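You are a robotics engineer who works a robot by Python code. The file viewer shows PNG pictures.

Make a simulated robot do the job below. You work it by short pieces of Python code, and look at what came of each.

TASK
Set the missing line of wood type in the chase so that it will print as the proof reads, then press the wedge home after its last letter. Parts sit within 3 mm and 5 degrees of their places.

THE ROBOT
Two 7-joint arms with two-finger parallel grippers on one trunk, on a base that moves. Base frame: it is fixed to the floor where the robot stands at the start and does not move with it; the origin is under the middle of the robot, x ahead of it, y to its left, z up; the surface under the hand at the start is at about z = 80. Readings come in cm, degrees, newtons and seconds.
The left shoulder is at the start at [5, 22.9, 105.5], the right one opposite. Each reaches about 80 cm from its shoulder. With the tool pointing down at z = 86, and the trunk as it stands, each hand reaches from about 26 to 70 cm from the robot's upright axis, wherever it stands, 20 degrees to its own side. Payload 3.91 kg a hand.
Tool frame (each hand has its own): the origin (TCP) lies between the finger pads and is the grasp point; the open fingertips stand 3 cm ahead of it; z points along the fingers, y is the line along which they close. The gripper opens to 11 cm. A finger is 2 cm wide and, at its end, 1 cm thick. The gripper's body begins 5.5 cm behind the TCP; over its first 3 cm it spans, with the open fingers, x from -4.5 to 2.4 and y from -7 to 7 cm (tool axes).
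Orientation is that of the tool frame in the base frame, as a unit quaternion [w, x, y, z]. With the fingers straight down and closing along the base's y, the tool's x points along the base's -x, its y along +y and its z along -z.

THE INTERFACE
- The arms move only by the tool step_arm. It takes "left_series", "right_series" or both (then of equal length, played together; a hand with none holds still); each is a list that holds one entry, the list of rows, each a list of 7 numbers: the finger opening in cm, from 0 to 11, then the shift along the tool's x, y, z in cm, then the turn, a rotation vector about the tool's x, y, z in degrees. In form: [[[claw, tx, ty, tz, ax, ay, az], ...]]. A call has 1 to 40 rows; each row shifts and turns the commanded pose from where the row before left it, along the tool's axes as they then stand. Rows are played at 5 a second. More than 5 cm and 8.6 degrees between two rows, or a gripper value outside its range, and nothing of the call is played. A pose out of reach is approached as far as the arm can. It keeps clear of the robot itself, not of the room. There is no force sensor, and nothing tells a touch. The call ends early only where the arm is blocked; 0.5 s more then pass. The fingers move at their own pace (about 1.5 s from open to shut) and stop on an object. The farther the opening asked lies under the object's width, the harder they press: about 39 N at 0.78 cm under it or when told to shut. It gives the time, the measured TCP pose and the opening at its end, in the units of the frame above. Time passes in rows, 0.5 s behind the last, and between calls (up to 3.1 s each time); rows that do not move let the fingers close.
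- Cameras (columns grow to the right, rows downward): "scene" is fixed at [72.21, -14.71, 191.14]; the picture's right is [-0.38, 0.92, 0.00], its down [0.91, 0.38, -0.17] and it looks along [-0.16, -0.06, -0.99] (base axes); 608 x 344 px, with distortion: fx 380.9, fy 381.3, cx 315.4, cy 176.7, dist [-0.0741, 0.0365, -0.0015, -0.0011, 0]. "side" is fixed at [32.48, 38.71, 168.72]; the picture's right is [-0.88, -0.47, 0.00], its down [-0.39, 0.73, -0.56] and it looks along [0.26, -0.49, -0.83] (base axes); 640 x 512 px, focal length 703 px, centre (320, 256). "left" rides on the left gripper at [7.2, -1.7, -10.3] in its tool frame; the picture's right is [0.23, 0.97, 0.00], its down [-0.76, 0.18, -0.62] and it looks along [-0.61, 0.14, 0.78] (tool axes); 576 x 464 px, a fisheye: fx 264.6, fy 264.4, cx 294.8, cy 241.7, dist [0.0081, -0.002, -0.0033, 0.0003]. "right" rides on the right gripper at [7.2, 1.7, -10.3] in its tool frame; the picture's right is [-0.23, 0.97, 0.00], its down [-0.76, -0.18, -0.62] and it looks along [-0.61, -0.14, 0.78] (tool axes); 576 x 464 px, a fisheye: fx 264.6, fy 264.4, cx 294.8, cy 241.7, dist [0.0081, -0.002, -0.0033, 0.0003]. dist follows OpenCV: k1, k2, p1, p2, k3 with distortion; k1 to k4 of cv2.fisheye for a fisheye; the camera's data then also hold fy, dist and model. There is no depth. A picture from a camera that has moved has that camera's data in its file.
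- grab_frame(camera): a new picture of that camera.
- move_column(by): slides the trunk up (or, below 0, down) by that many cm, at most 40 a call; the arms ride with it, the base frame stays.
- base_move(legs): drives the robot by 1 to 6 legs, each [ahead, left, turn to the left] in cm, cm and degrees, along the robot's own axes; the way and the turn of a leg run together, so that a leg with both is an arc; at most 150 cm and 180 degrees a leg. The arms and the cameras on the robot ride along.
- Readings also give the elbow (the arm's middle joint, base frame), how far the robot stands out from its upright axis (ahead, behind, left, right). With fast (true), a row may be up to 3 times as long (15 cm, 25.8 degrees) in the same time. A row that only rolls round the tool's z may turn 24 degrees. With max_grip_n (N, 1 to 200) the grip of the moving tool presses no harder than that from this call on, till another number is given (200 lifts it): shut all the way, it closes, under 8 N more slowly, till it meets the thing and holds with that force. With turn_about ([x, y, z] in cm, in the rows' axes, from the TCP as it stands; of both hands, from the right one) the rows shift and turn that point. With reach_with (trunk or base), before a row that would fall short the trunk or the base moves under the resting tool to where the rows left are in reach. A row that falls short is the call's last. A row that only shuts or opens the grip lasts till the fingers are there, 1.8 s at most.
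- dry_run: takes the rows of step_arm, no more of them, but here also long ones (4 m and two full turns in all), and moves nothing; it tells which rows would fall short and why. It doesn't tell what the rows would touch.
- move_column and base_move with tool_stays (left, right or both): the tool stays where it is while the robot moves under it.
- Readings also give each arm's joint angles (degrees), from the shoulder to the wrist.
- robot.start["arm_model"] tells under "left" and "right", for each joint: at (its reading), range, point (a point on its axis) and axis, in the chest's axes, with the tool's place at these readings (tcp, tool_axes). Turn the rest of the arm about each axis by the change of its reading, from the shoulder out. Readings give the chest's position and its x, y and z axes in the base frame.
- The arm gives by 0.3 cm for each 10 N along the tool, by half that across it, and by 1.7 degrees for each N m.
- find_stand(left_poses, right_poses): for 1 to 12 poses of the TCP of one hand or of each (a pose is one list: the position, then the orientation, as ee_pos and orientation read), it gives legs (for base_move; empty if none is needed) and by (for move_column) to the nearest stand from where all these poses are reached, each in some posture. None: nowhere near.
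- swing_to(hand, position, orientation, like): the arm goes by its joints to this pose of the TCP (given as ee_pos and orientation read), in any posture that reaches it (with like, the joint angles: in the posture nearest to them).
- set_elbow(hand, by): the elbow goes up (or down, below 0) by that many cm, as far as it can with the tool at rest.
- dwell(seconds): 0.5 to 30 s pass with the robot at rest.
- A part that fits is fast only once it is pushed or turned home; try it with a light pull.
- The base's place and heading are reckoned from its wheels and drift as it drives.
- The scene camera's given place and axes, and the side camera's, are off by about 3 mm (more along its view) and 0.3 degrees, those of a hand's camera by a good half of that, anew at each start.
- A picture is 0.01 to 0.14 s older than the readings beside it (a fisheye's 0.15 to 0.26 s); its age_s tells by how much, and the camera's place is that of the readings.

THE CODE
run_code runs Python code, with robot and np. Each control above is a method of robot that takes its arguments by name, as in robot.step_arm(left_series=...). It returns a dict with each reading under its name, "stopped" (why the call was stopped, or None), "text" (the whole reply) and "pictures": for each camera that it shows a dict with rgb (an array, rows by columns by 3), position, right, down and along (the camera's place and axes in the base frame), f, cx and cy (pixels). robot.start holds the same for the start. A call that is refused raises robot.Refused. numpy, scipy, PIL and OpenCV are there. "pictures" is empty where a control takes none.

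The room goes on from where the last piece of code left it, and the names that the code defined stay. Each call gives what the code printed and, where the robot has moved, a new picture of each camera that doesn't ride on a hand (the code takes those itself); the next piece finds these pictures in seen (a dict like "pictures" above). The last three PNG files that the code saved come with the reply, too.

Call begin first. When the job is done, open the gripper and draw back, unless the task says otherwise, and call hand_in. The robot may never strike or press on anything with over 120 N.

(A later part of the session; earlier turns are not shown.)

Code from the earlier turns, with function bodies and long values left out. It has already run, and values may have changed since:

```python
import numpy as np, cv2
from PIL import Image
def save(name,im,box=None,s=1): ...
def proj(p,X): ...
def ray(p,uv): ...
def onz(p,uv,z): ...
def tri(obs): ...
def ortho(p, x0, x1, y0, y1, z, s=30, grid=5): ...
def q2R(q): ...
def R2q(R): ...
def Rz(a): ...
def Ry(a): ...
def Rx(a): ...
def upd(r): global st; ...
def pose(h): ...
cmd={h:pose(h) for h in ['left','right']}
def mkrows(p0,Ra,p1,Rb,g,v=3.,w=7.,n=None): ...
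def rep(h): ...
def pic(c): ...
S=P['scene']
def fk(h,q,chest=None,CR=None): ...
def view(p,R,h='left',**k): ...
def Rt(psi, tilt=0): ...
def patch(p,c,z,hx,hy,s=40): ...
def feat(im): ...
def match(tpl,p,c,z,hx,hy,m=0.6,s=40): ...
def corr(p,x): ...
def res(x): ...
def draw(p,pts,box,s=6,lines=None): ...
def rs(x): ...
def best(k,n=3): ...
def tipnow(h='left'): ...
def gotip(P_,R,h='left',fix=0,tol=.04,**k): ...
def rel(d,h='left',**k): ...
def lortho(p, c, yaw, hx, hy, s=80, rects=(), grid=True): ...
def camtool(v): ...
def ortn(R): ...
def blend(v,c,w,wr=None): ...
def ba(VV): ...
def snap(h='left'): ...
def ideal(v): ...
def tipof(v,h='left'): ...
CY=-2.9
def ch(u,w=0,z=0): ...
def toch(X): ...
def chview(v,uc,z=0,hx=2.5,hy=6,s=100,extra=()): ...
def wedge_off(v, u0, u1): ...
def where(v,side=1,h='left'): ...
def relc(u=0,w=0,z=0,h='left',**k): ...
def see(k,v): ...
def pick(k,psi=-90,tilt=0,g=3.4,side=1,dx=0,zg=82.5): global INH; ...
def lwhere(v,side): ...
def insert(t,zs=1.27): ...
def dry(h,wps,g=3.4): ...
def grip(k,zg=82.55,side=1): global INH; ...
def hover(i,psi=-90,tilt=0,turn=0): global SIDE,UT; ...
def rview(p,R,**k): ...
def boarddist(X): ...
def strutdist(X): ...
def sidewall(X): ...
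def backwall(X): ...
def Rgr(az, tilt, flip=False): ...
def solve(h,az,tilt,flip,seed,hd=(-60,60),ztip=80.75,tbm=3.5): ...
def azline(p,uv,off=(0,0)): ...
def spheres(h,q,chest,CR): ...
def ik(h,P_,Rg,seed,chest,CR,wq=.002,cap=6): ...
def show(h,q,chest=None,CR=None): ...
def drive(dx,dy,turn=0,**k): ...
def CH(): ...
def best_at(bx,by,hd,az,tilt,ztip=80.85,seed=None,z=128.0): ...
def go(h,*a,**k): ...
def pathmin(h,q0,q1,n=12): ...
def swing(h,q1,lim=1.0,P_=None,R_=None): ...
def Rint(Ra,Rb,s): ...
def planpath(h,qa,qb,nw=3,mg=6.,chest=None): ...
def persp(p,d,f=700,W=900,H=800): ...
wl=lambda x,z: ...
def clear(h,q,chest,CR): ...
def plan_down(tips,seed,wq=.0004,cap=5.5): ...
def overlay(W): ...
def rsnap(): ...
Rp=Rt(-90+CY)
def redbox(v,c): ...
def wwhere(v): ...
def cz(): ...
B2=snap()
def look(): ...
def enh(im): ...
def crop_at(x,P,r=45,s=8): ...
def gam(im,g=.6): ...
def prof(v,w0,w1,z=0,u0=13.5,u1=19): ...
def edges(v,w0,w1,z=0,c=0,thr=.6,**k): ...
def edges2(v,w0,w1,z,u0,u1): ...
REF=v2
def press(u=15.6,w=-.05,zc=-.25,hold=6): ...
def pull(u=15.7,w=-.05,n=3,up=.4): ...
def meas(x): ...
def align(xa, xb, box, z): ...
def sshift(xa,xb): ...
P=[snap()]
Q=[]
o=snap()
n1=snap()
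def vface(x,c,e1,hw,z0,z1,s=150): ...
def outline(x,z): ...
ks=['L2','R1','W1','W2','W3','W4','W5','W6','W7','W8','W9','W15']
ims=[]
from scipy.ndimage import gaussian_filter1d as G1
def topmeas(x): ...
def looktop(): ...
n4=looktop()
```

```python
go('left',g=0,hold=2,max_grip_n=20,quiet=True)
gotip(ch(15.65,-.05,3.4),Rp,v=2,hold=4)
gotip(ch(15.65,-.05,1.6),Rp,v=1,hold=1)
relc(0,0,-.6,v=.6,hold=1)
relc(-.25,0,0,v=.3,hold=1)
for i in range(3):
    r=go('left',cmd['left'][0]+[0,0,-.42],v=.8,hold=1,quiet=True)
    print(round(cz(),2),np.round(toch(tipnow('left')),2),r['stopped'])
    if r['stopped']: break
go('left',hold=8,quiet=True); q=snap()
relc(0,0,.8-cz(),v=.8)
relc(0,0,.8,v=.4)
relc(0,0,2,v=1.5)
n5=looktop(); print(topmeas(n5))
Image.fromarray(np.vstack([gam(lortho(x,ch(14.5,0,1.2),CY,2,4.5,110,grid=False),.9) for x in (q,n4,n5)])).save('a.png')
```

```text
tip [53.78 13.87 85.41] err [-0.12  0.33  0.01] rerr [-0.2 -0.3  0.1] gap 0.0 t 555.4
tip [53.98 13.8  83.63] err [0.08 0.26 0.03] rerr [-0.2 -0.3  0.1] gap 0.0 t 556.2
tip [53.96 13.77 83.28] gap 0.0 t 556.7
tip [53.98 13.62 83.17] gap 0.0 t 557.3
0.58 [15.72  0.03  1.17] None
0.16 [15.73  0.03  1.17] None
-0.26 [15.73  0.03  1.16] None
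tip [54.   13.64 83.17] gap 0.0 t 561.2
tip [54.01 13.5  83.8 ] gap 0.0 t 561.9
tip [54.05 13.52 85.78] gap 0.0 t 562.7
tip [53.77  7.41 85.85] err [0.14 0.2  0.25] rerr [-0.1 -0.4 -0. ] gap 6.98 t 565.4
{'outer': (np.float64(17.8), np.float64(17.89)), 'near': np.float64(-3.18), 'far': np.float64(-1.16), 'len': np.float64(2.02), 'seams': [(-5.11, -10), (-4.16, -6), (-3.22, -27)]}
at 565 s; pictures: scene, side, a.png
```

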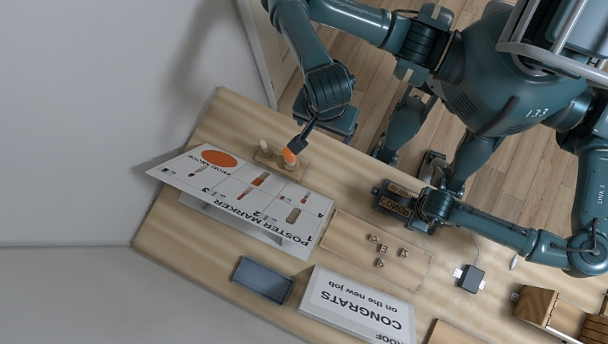

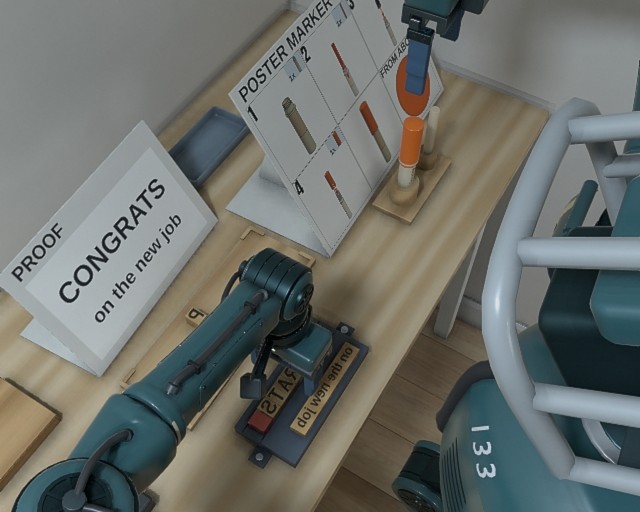

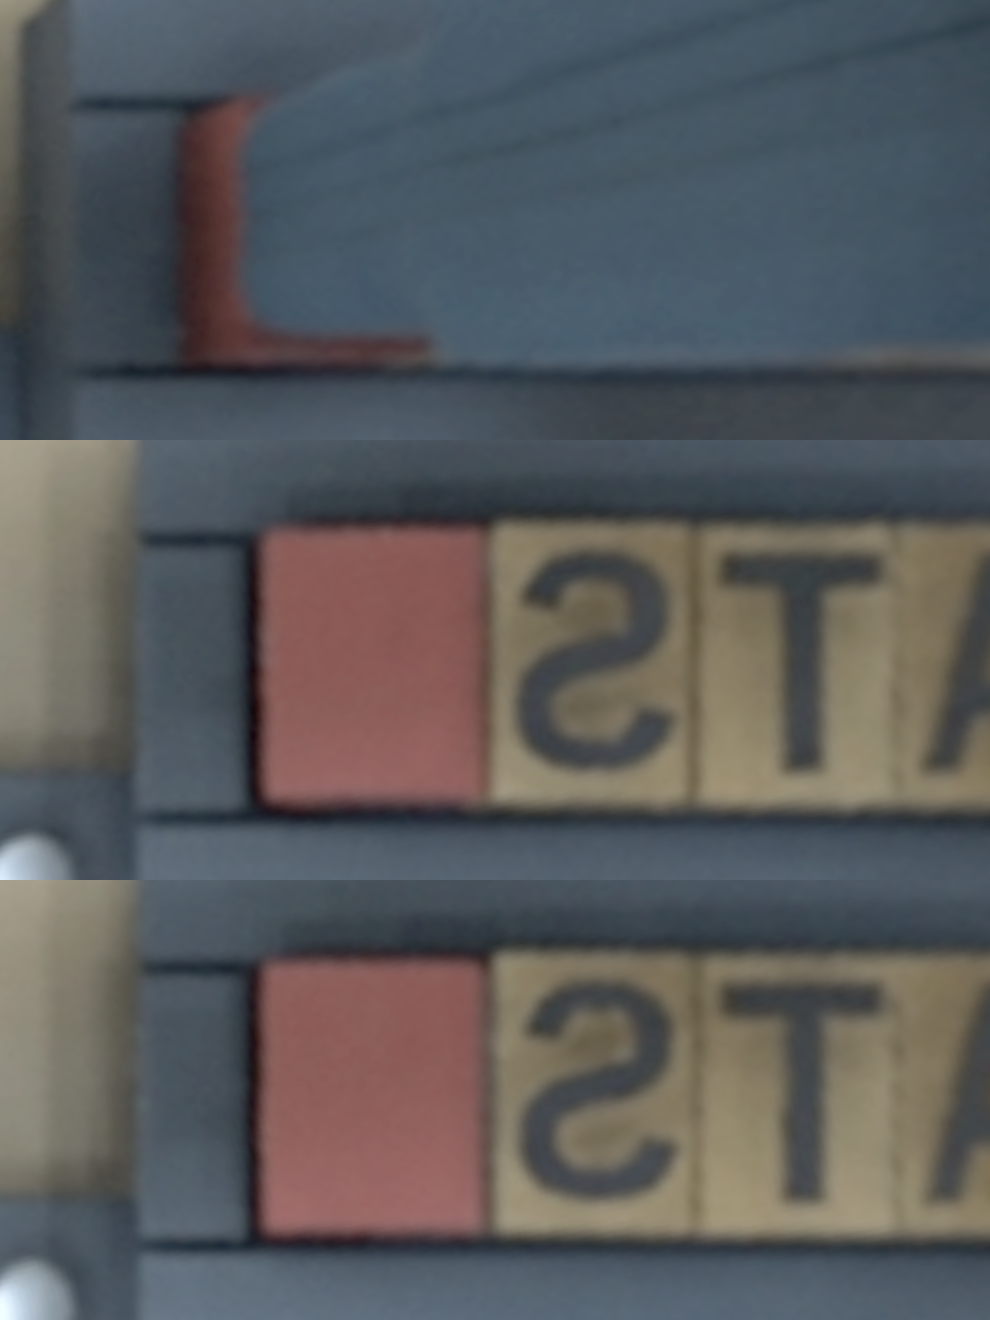

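```python
gotip(ch(15.9,-.05,3.6),Rp,g=3.3,v=2.5,hold=3)
gotip(ch(15.9,-.05,2.0),Rp,v=1.5)
gotip(ch(15.9,-.05,.45),Rp,v=1,hold=1)
go('left',g=0,hold=8,max_grip_n=3,quiet=True)
def wm(x):
    c,_=align(REF,x,(16.7,19.2,-2.2,3.3),0)
    us,p=prof(x,-.3,.9,1.15,14.0,15.3); red=(p[:,0]-p[:,1])/(p[:,0]+10); g=np.gradient(G1(red,4))
    return 'tip',np.round(toch(tipof(x))-[c[0],c[1],0],2),'near',round(float(us[g.argmax()]-c[0]),2),sshift(REF,x)[3:5]
T=[snap()]; print(wm(T[-1]))
for i in range(2):
    relc(-.1,0,0,v=.3,hold=2); T.append(snap()); print(wm(T[-1]))
go('left',g=3.3,hold=4,quiet=True); T.append(snap()); print(wm(T[-1]))
save('b.png',np.vstack([gam(chview(x,15,0,1.8,5,70),.7) for x in T]))
relc(0,0,3,v=1.5)
n6=looktop(); print(topmeas(n6))
```

```text
tip [54.1  14.   85.76] err [0.18 0.2  0.16] rerr [-0.1 -0.4  0.1] gap 3.31 t 567.1
tip [53.93 14.13 84.16] err [0.02 0.33 0.16] rerr [-0.  -0.5  0.1] gap 3.34 t 568.0
tip [54.1  13.96 82.65] err [0.19 0.16 0.2 ] rerr [-0.  -0.5  0.1] gap 3.34 t 568.8
('tip', array([16.07,  0.06,  0.59]), 'near', 14.48, ('S', array([0.04, 0.08])))
tip [54.08 13.94 82.64] gap 2.4 t 572.1
('tip', array([16.07,  0.05,  0.6 ]), 'near', 14.49, ('S', array([0.06, 0.06])))
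tip [54.01 13.92 82.6 ] gap 2.4 t 572.8
('tip', array([15.89,  0.05,  0.57]), 'near', 14.45, ('S', array([0.04, 0.06])))
('tip', array([15.86,  0.05,  0.57]), 'near', 14.43, ('S', array([0.  , 0.06])))
tip [54.01 13.84 85.67] gap 3.35 t 575.0
tip [53.81  7.44 85.85] err [0.18 0.24 0.25] rerr [-0.2 -0.3  0.1] gap 7.03 t 577.3
{'outer': (np.float64(17.85), np.float64(17.99)), 'near': np.float64(-3.36), 'far': np.float64(-1.35), 'len': np.float64(2.01), 'seams': [(-4.21, -7), (-3.32, -12)]}
at 577 s; pictures: scene, side, b.png
```

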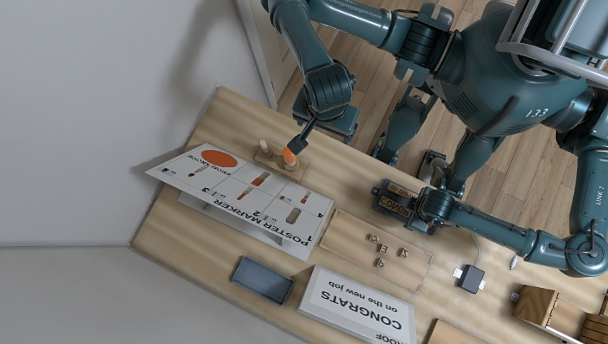

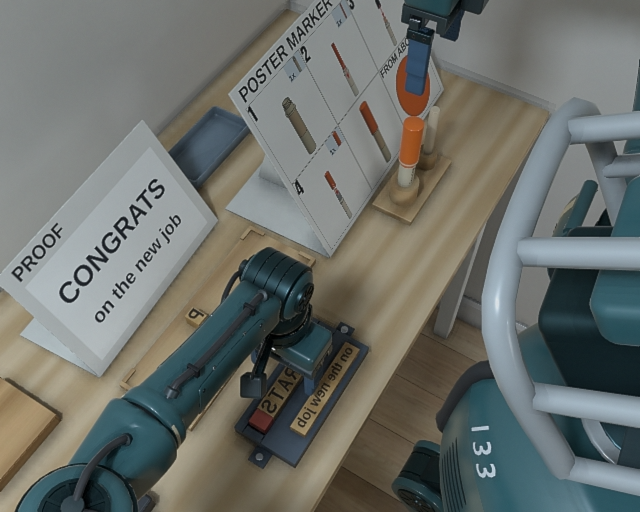

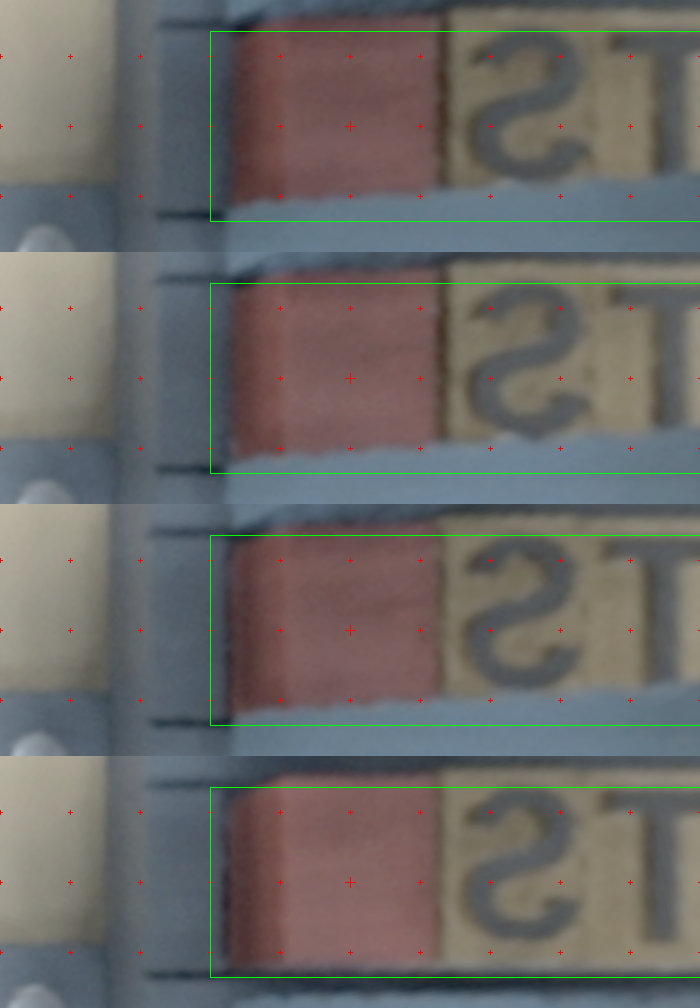

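```python
go('left',g=0,hold=2,max_grip_n=20,quiet=True)
gotip(ch(16.0,-.05,3.4),Rp,v=2,hold=4)
gotip(ch(15.5,-.05,1.6),Rp,v=1,hold=2)
U=[snap()]
for dz in (-.4,-.15,-.15,-.25,-.4,-.45):
    r=go('left',cmd['left'][0]+[0,0,dz],v=.6,hold=2,quiet=True); U.append(snap())
    c,_=align(REF,U[-1],(16.7,19.2,-2.2,3.3),0)
    print(round(cz(),2),np.round(toch(tipof(U[-1]))-[c[0],c[1],0],2),r['stopped'])
    if r['stopped']: break
go('left',hold=6,quiet=True)
relc(0,0,.8-cz(),v=.8)
relc(0,0,.8,v=.4,hold=2); U.append(snap())
relc(0,0,2,v=1.5)
n7=looktop(); print(topmeas(n7))
ims=[]
for x in U:
    c,_=align(REF,x,(16.7,19.2,-2.2,3.3),0)
    ims.append(gam(lortho(x,ch(16.6+c[0],c[1],0),CY,1.8,1.6,110,grid=False),.8))
Image.fromarray(np.vstack([np.hstack(ims[:4]),np.hstack(ims[4:8])])).save('b.png')
Image.fromarray(np.vstack([gam(lortho(x,ch(14.5,0,1.2),CY,2,4.5,110,grid=False),.9) for x in (n6,n7)])).save('a.png')
```

```text
tip [54.01 14.07 85.71] err [0.09 0.18 0.31] rerr [-0.2 -0.3  0.1] gap 0.0 t 582.6
tip [54.03 13.6  83.75] err [0.14 0.21 0.15] rerr [-0.2 -0.3  0.1] gap 0.0 t 583.6
1.2 [15.8   0.14  1.35] None
1.05 [15.76  0.11  1.21] None
0.9 [15.86  0.1   1.26] None
0.65 [15.93  0.12  1.21] None
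0.25 [15.9   0.12  1.13] None
-0.2 [15.87  0.17  1.03] None
tip [54.09 13.96 83.33] gap 0.0 t 589.9
tip [53.93 13.58 83.9 ] gap 0.0 t 590.8
tip [54.02 13.58 86.06] gap 0.0 t 591.6
tip [53.63  7.33 85.82] err [0.   0.13 0.22] rerr [-0.2 -0.3  0.1] gap 7.04 t 594.3
{'outer': (np.float64(17.8), np.float64(17.91)), 'near': np.float64(-3.18), 'far': np.float64(-1.16), 'len': np.float64(2.02), 'seams': [(-3.25, -41)]}
at 594 s; pictures: scene, side, b.png, a.png
```

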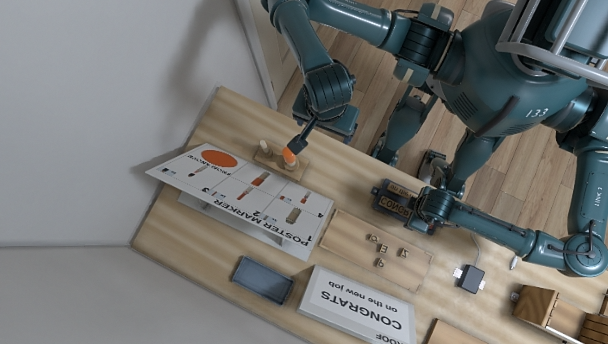

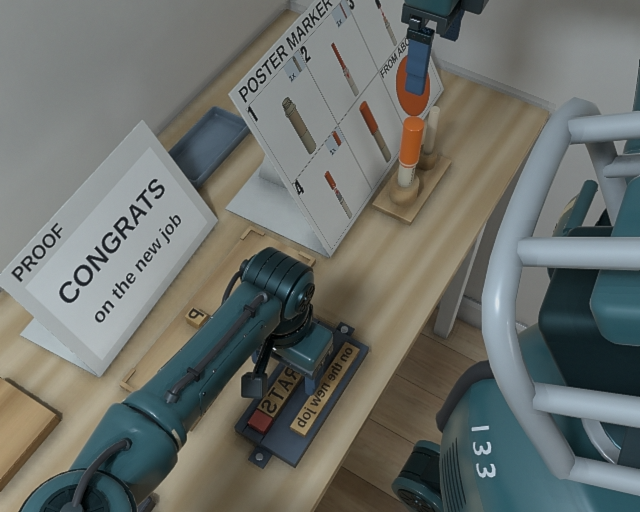

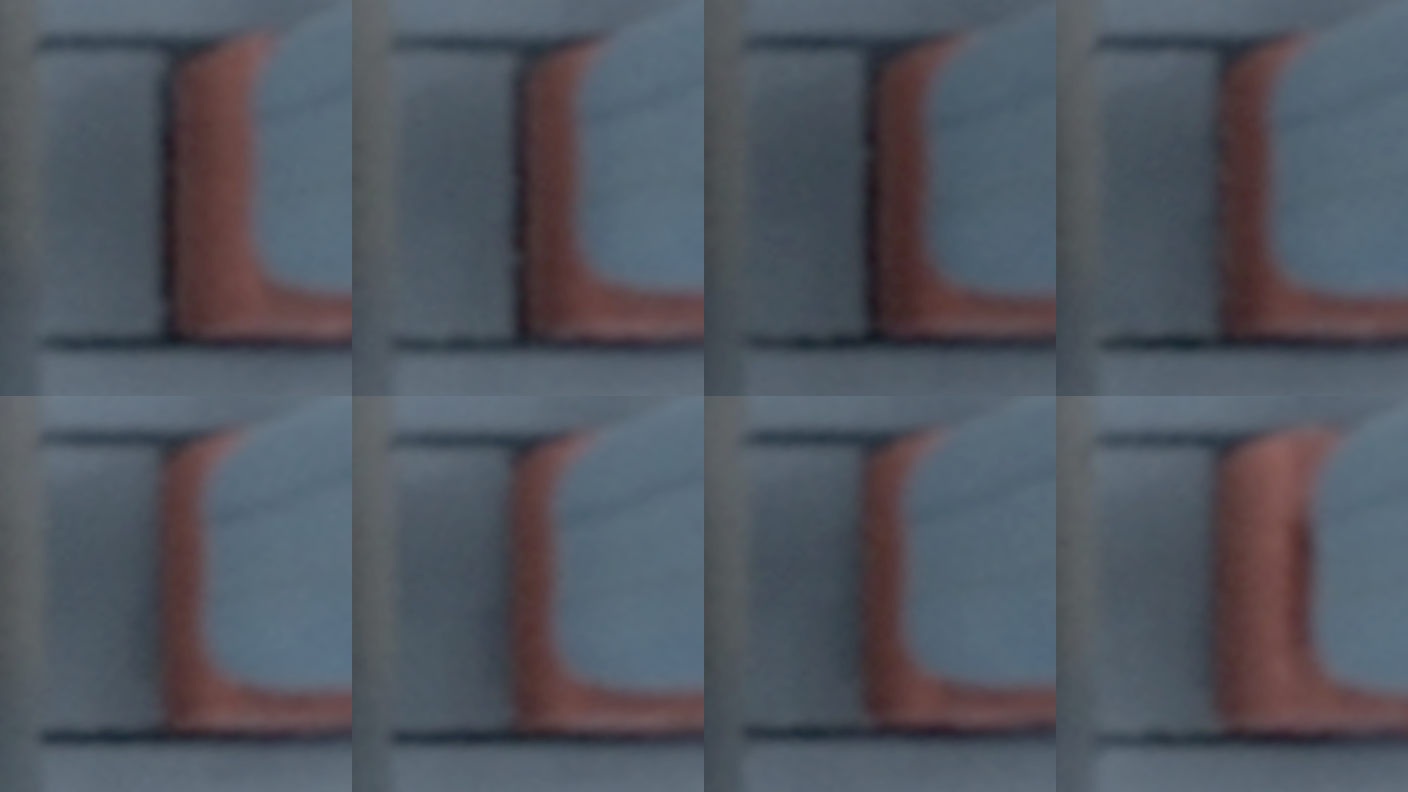

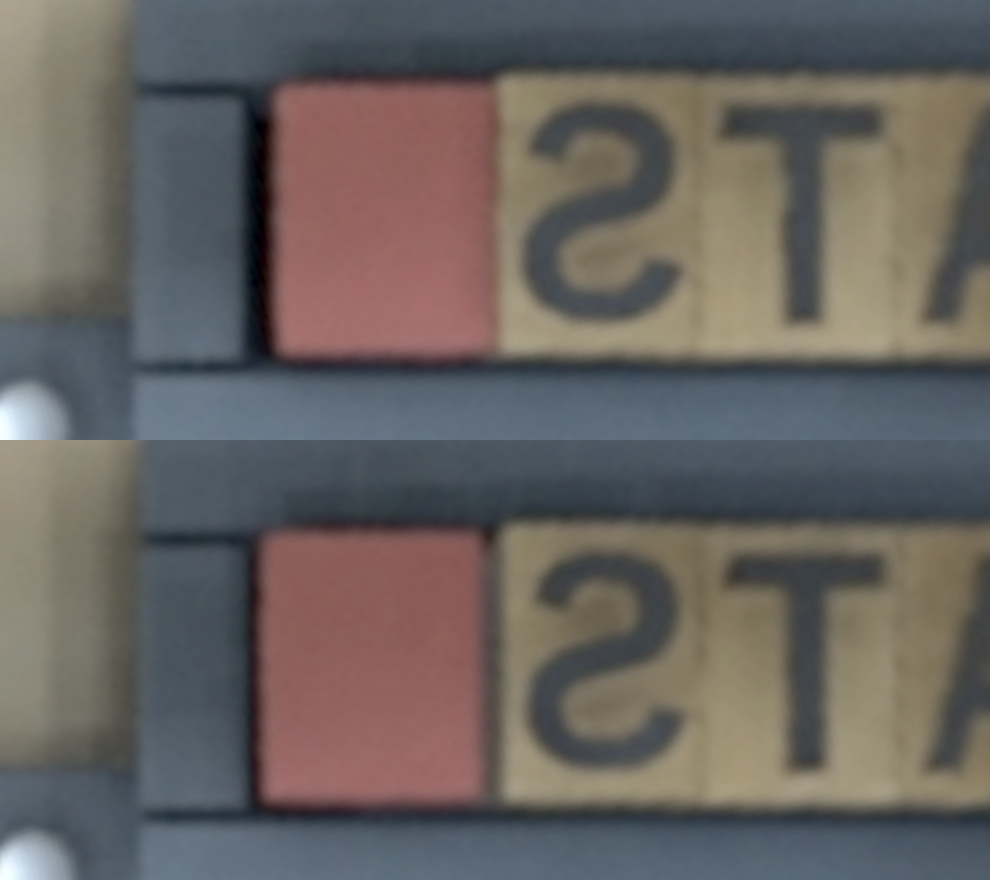

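```python
go('left',g=0,hold=2,max_grip_n=20,quiet=True)
gotip(ch(14.05,-.05,3.4),Rp,v=2,hold=4)
gotip(ch(13.55,-.05,1.85),Rp,v=1,hold=2)
V=[snap()]
for dz in (-.4,-.15,-.15,-.25,-.15):
    r=go('left',cmd['left'][0]+[0,0,dz],v=.6,hold=2,quiet=True); V.append(snap())
    c,_=align(V[0],V[-1],(16.7,19.2,-2.2,3.3),0)
    print(round(cz(),2),np.round(toch(tipof(V[-1]))-[c[0],c[1],0],2),np.round(toch(tipnow('left')),2),r['stopped'])
    if r['stopped']: break
relc(0,0,1.85-cz(),v=.5,hold=1)
relc(0,0,2,v=1.5)
n8=looktop(); print(topmeas(n8))
Image.fromarray(np.vstack([gam(lortho(x,ch(14.5,0,1.2),CY,2,4.5,110,grid=False),.9) for x in (V[-1],n7,n8)])).save('a.png')
```

```text
tip [53.91 12.31 85.52] err [0.09 0.36 0.12] rerr [-0.2 -0.3  0.1] gap 0.0 t 599.4
tip [53.92 11.54 83.99] err [0.13 0.09 0.14] rerr [-0.2 -0.3  0.1] gap 0.0 t 600.3
1.45 [13.62  0.06  1.52] [13.78  0.11  1.58] None
1.3 [13.62  0.07  1.46] [13.78  0.12  1.54] None
1.15 [13.6   0.07  1.43] [13.78  0.12  1.54] None
0.9 [13.61  0.06  1.43] [13.79  0.12  1.54] None
0.75 [13.61  0.08  1.4 ] [13.78  0.12  1.54] None
tip [53.87 11.68 84.04] gap 0.0 t 604.8
tip [53.82 11.7  86.02] gap 0.0 t 605.5
tip [53.71  7.43 86.01] err [0.08 0.23 0.41] rerr [-0.  -0.3  0.1] gap 7.02 t 607.7
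{'outer': (np.float64(17.86), np.float64(18.0)), 'near': np.float64(-3.21), 'far': np.float64(-1.17), 'len': np.float64(2.04), 'seams': [(-5.18, -7), (-4.3, -6), (-3.26, -40)]}
at 608 s; pictures: scene, side, a.png
```

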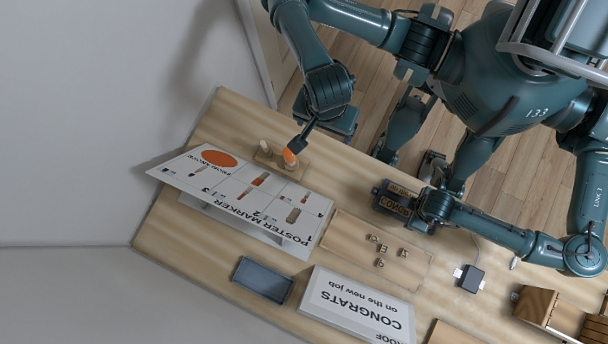

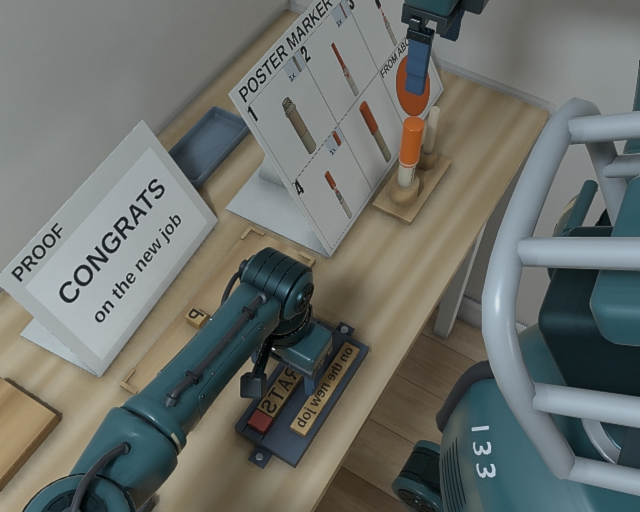

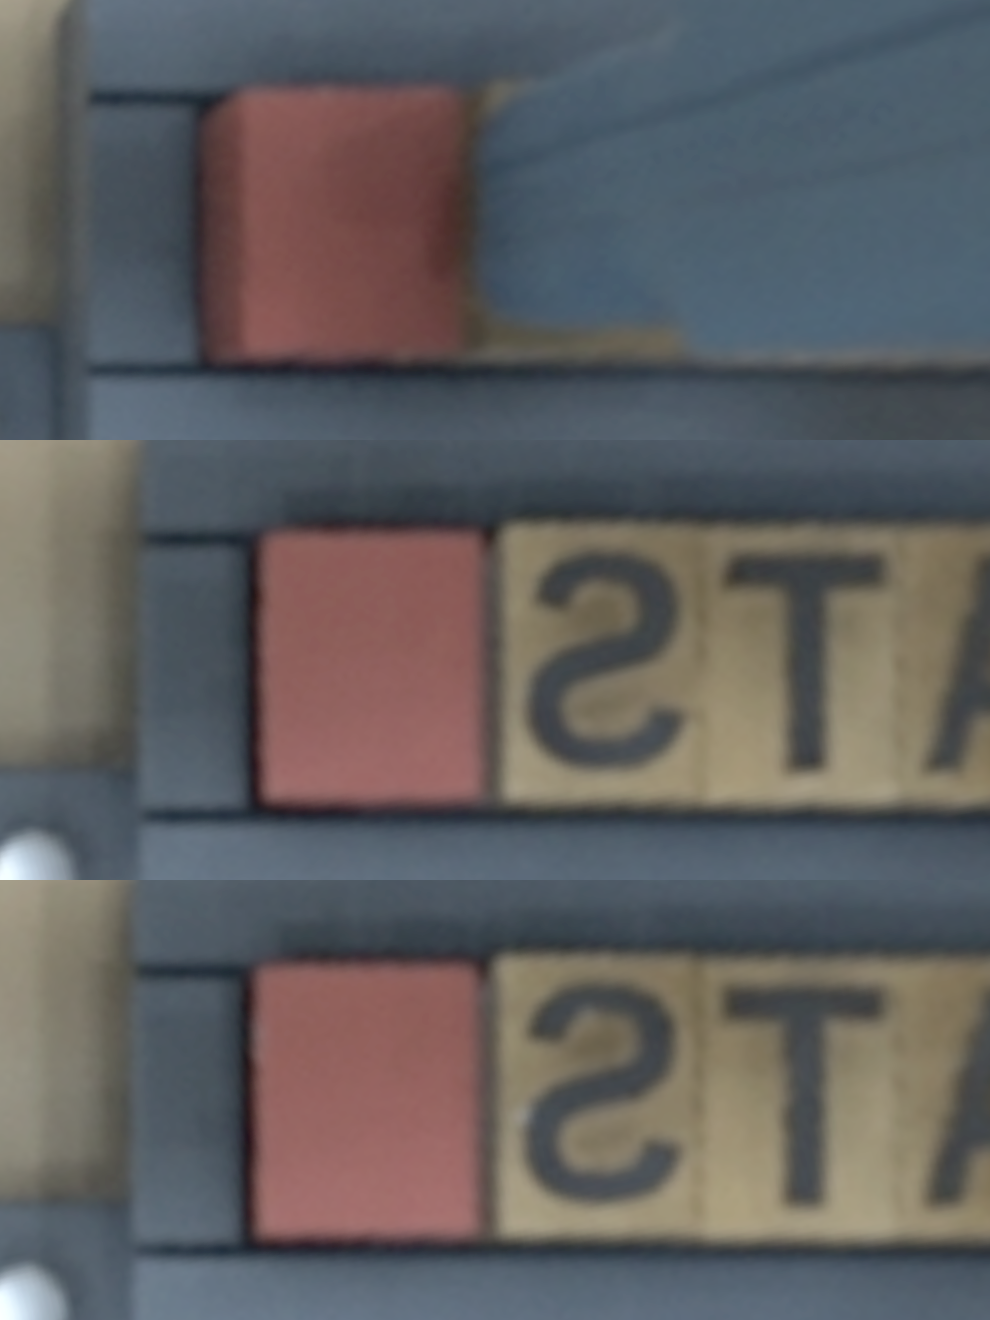

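```python
gotip(ch(1.5,0,5),Rp,v=3,hold=3); f1=snap()
gotip(ch(-5.5,0,4.5),Rp,v=3,hold=3); f2=snap()
gotip(ch(8,-1,12),Rp,v=3,hold=3); f3=snap()
ims=[gam(lortho(x,ch(8.5,0,1.3),CY,2.5,10.5,60,grid=False),.9) for x in (f1,f2)]
Image.fromarray(np.vstack(ims)).save('a.png')
im=lortho(f3,ch(8.5,-2,1.3),CY,6,11.5,50,grid=False)
Image.fromarray(np.vstack([im,im[:,::-1]])).save('b.png')
gotip([48,24,108],Rp,g=9,v=3,hold=3)
```

```text
tip [53.39 -0.27 87.26] err [0.16 0.32 0.26] rerr [-0.  -0.3  0.1] gap 7.02 t 609.0
tip [53.11 -7.47 86.87] err [0.23 0.11 0.37] rerr [-0.  -0.3  0.1] gap 7.02 t 610.3
tip [52.71  6.23 94.26] err [0.14 0.28 0.26] rerr [-0.2 -0.5  0.1] gap 7.02 t 612.2
tip [ 48.01  24.28 108.09] err [0.01 0.28 0.09] rerr [-0.2 -0.5  0.1] gap 9.02 t 614.5
at 615 s; pictures: scene, side, a.png, b.png
```

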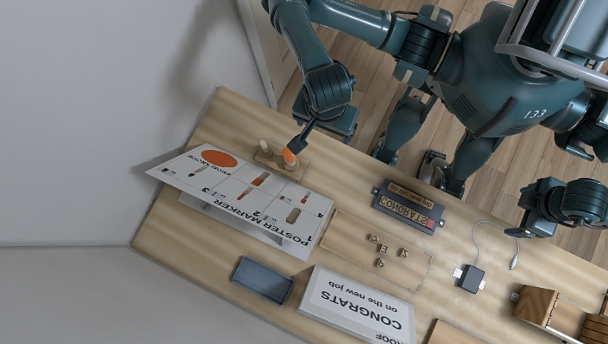

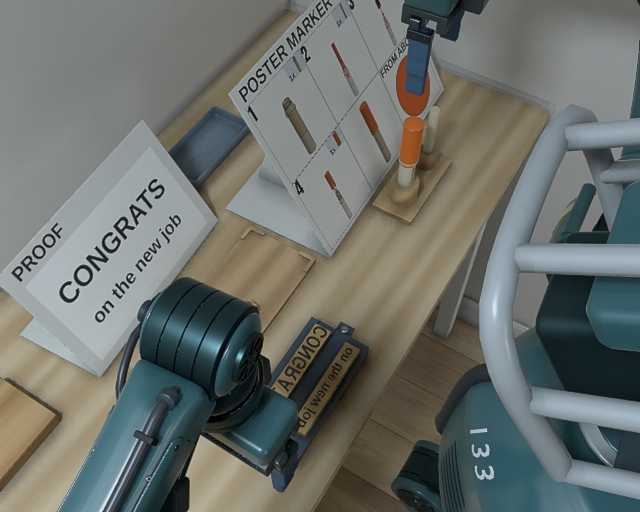

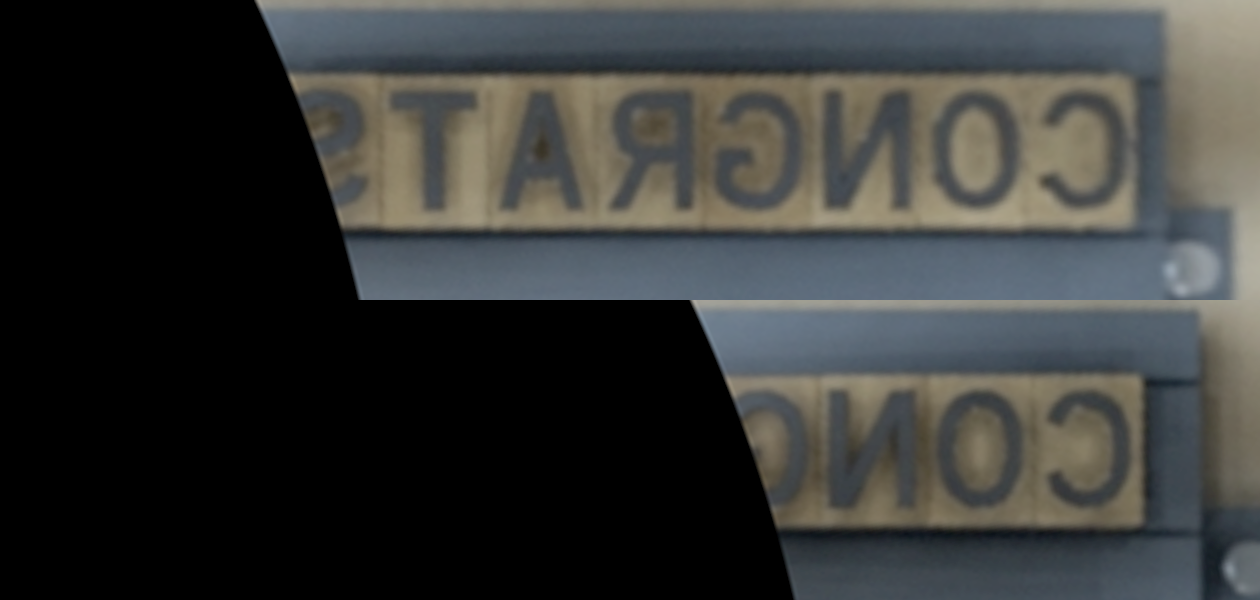

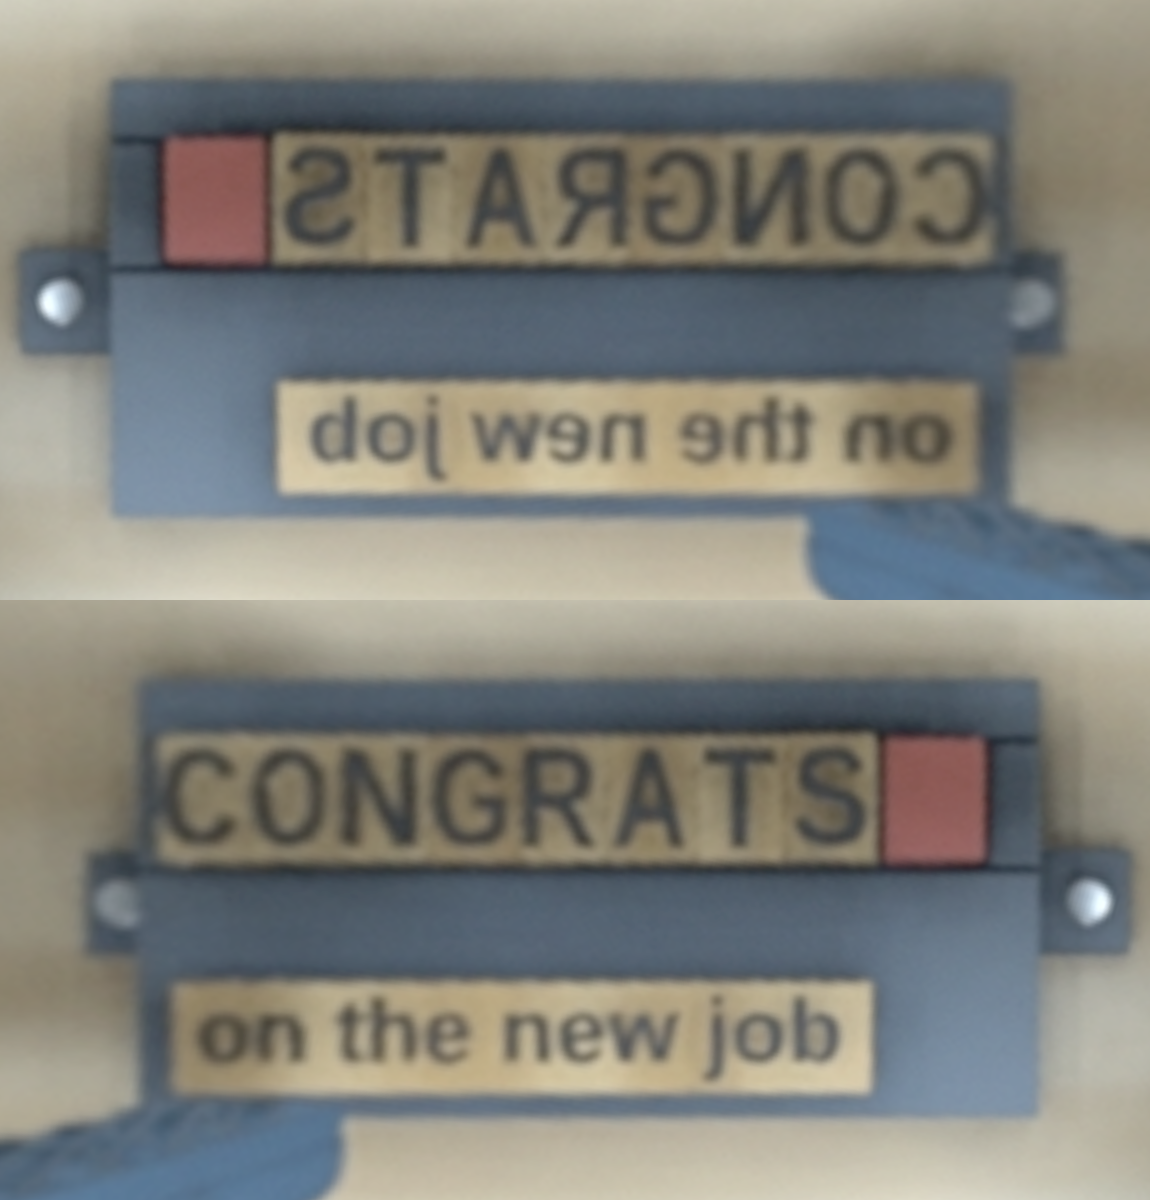

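Request:
hand_in()

```text
Handed in.
```

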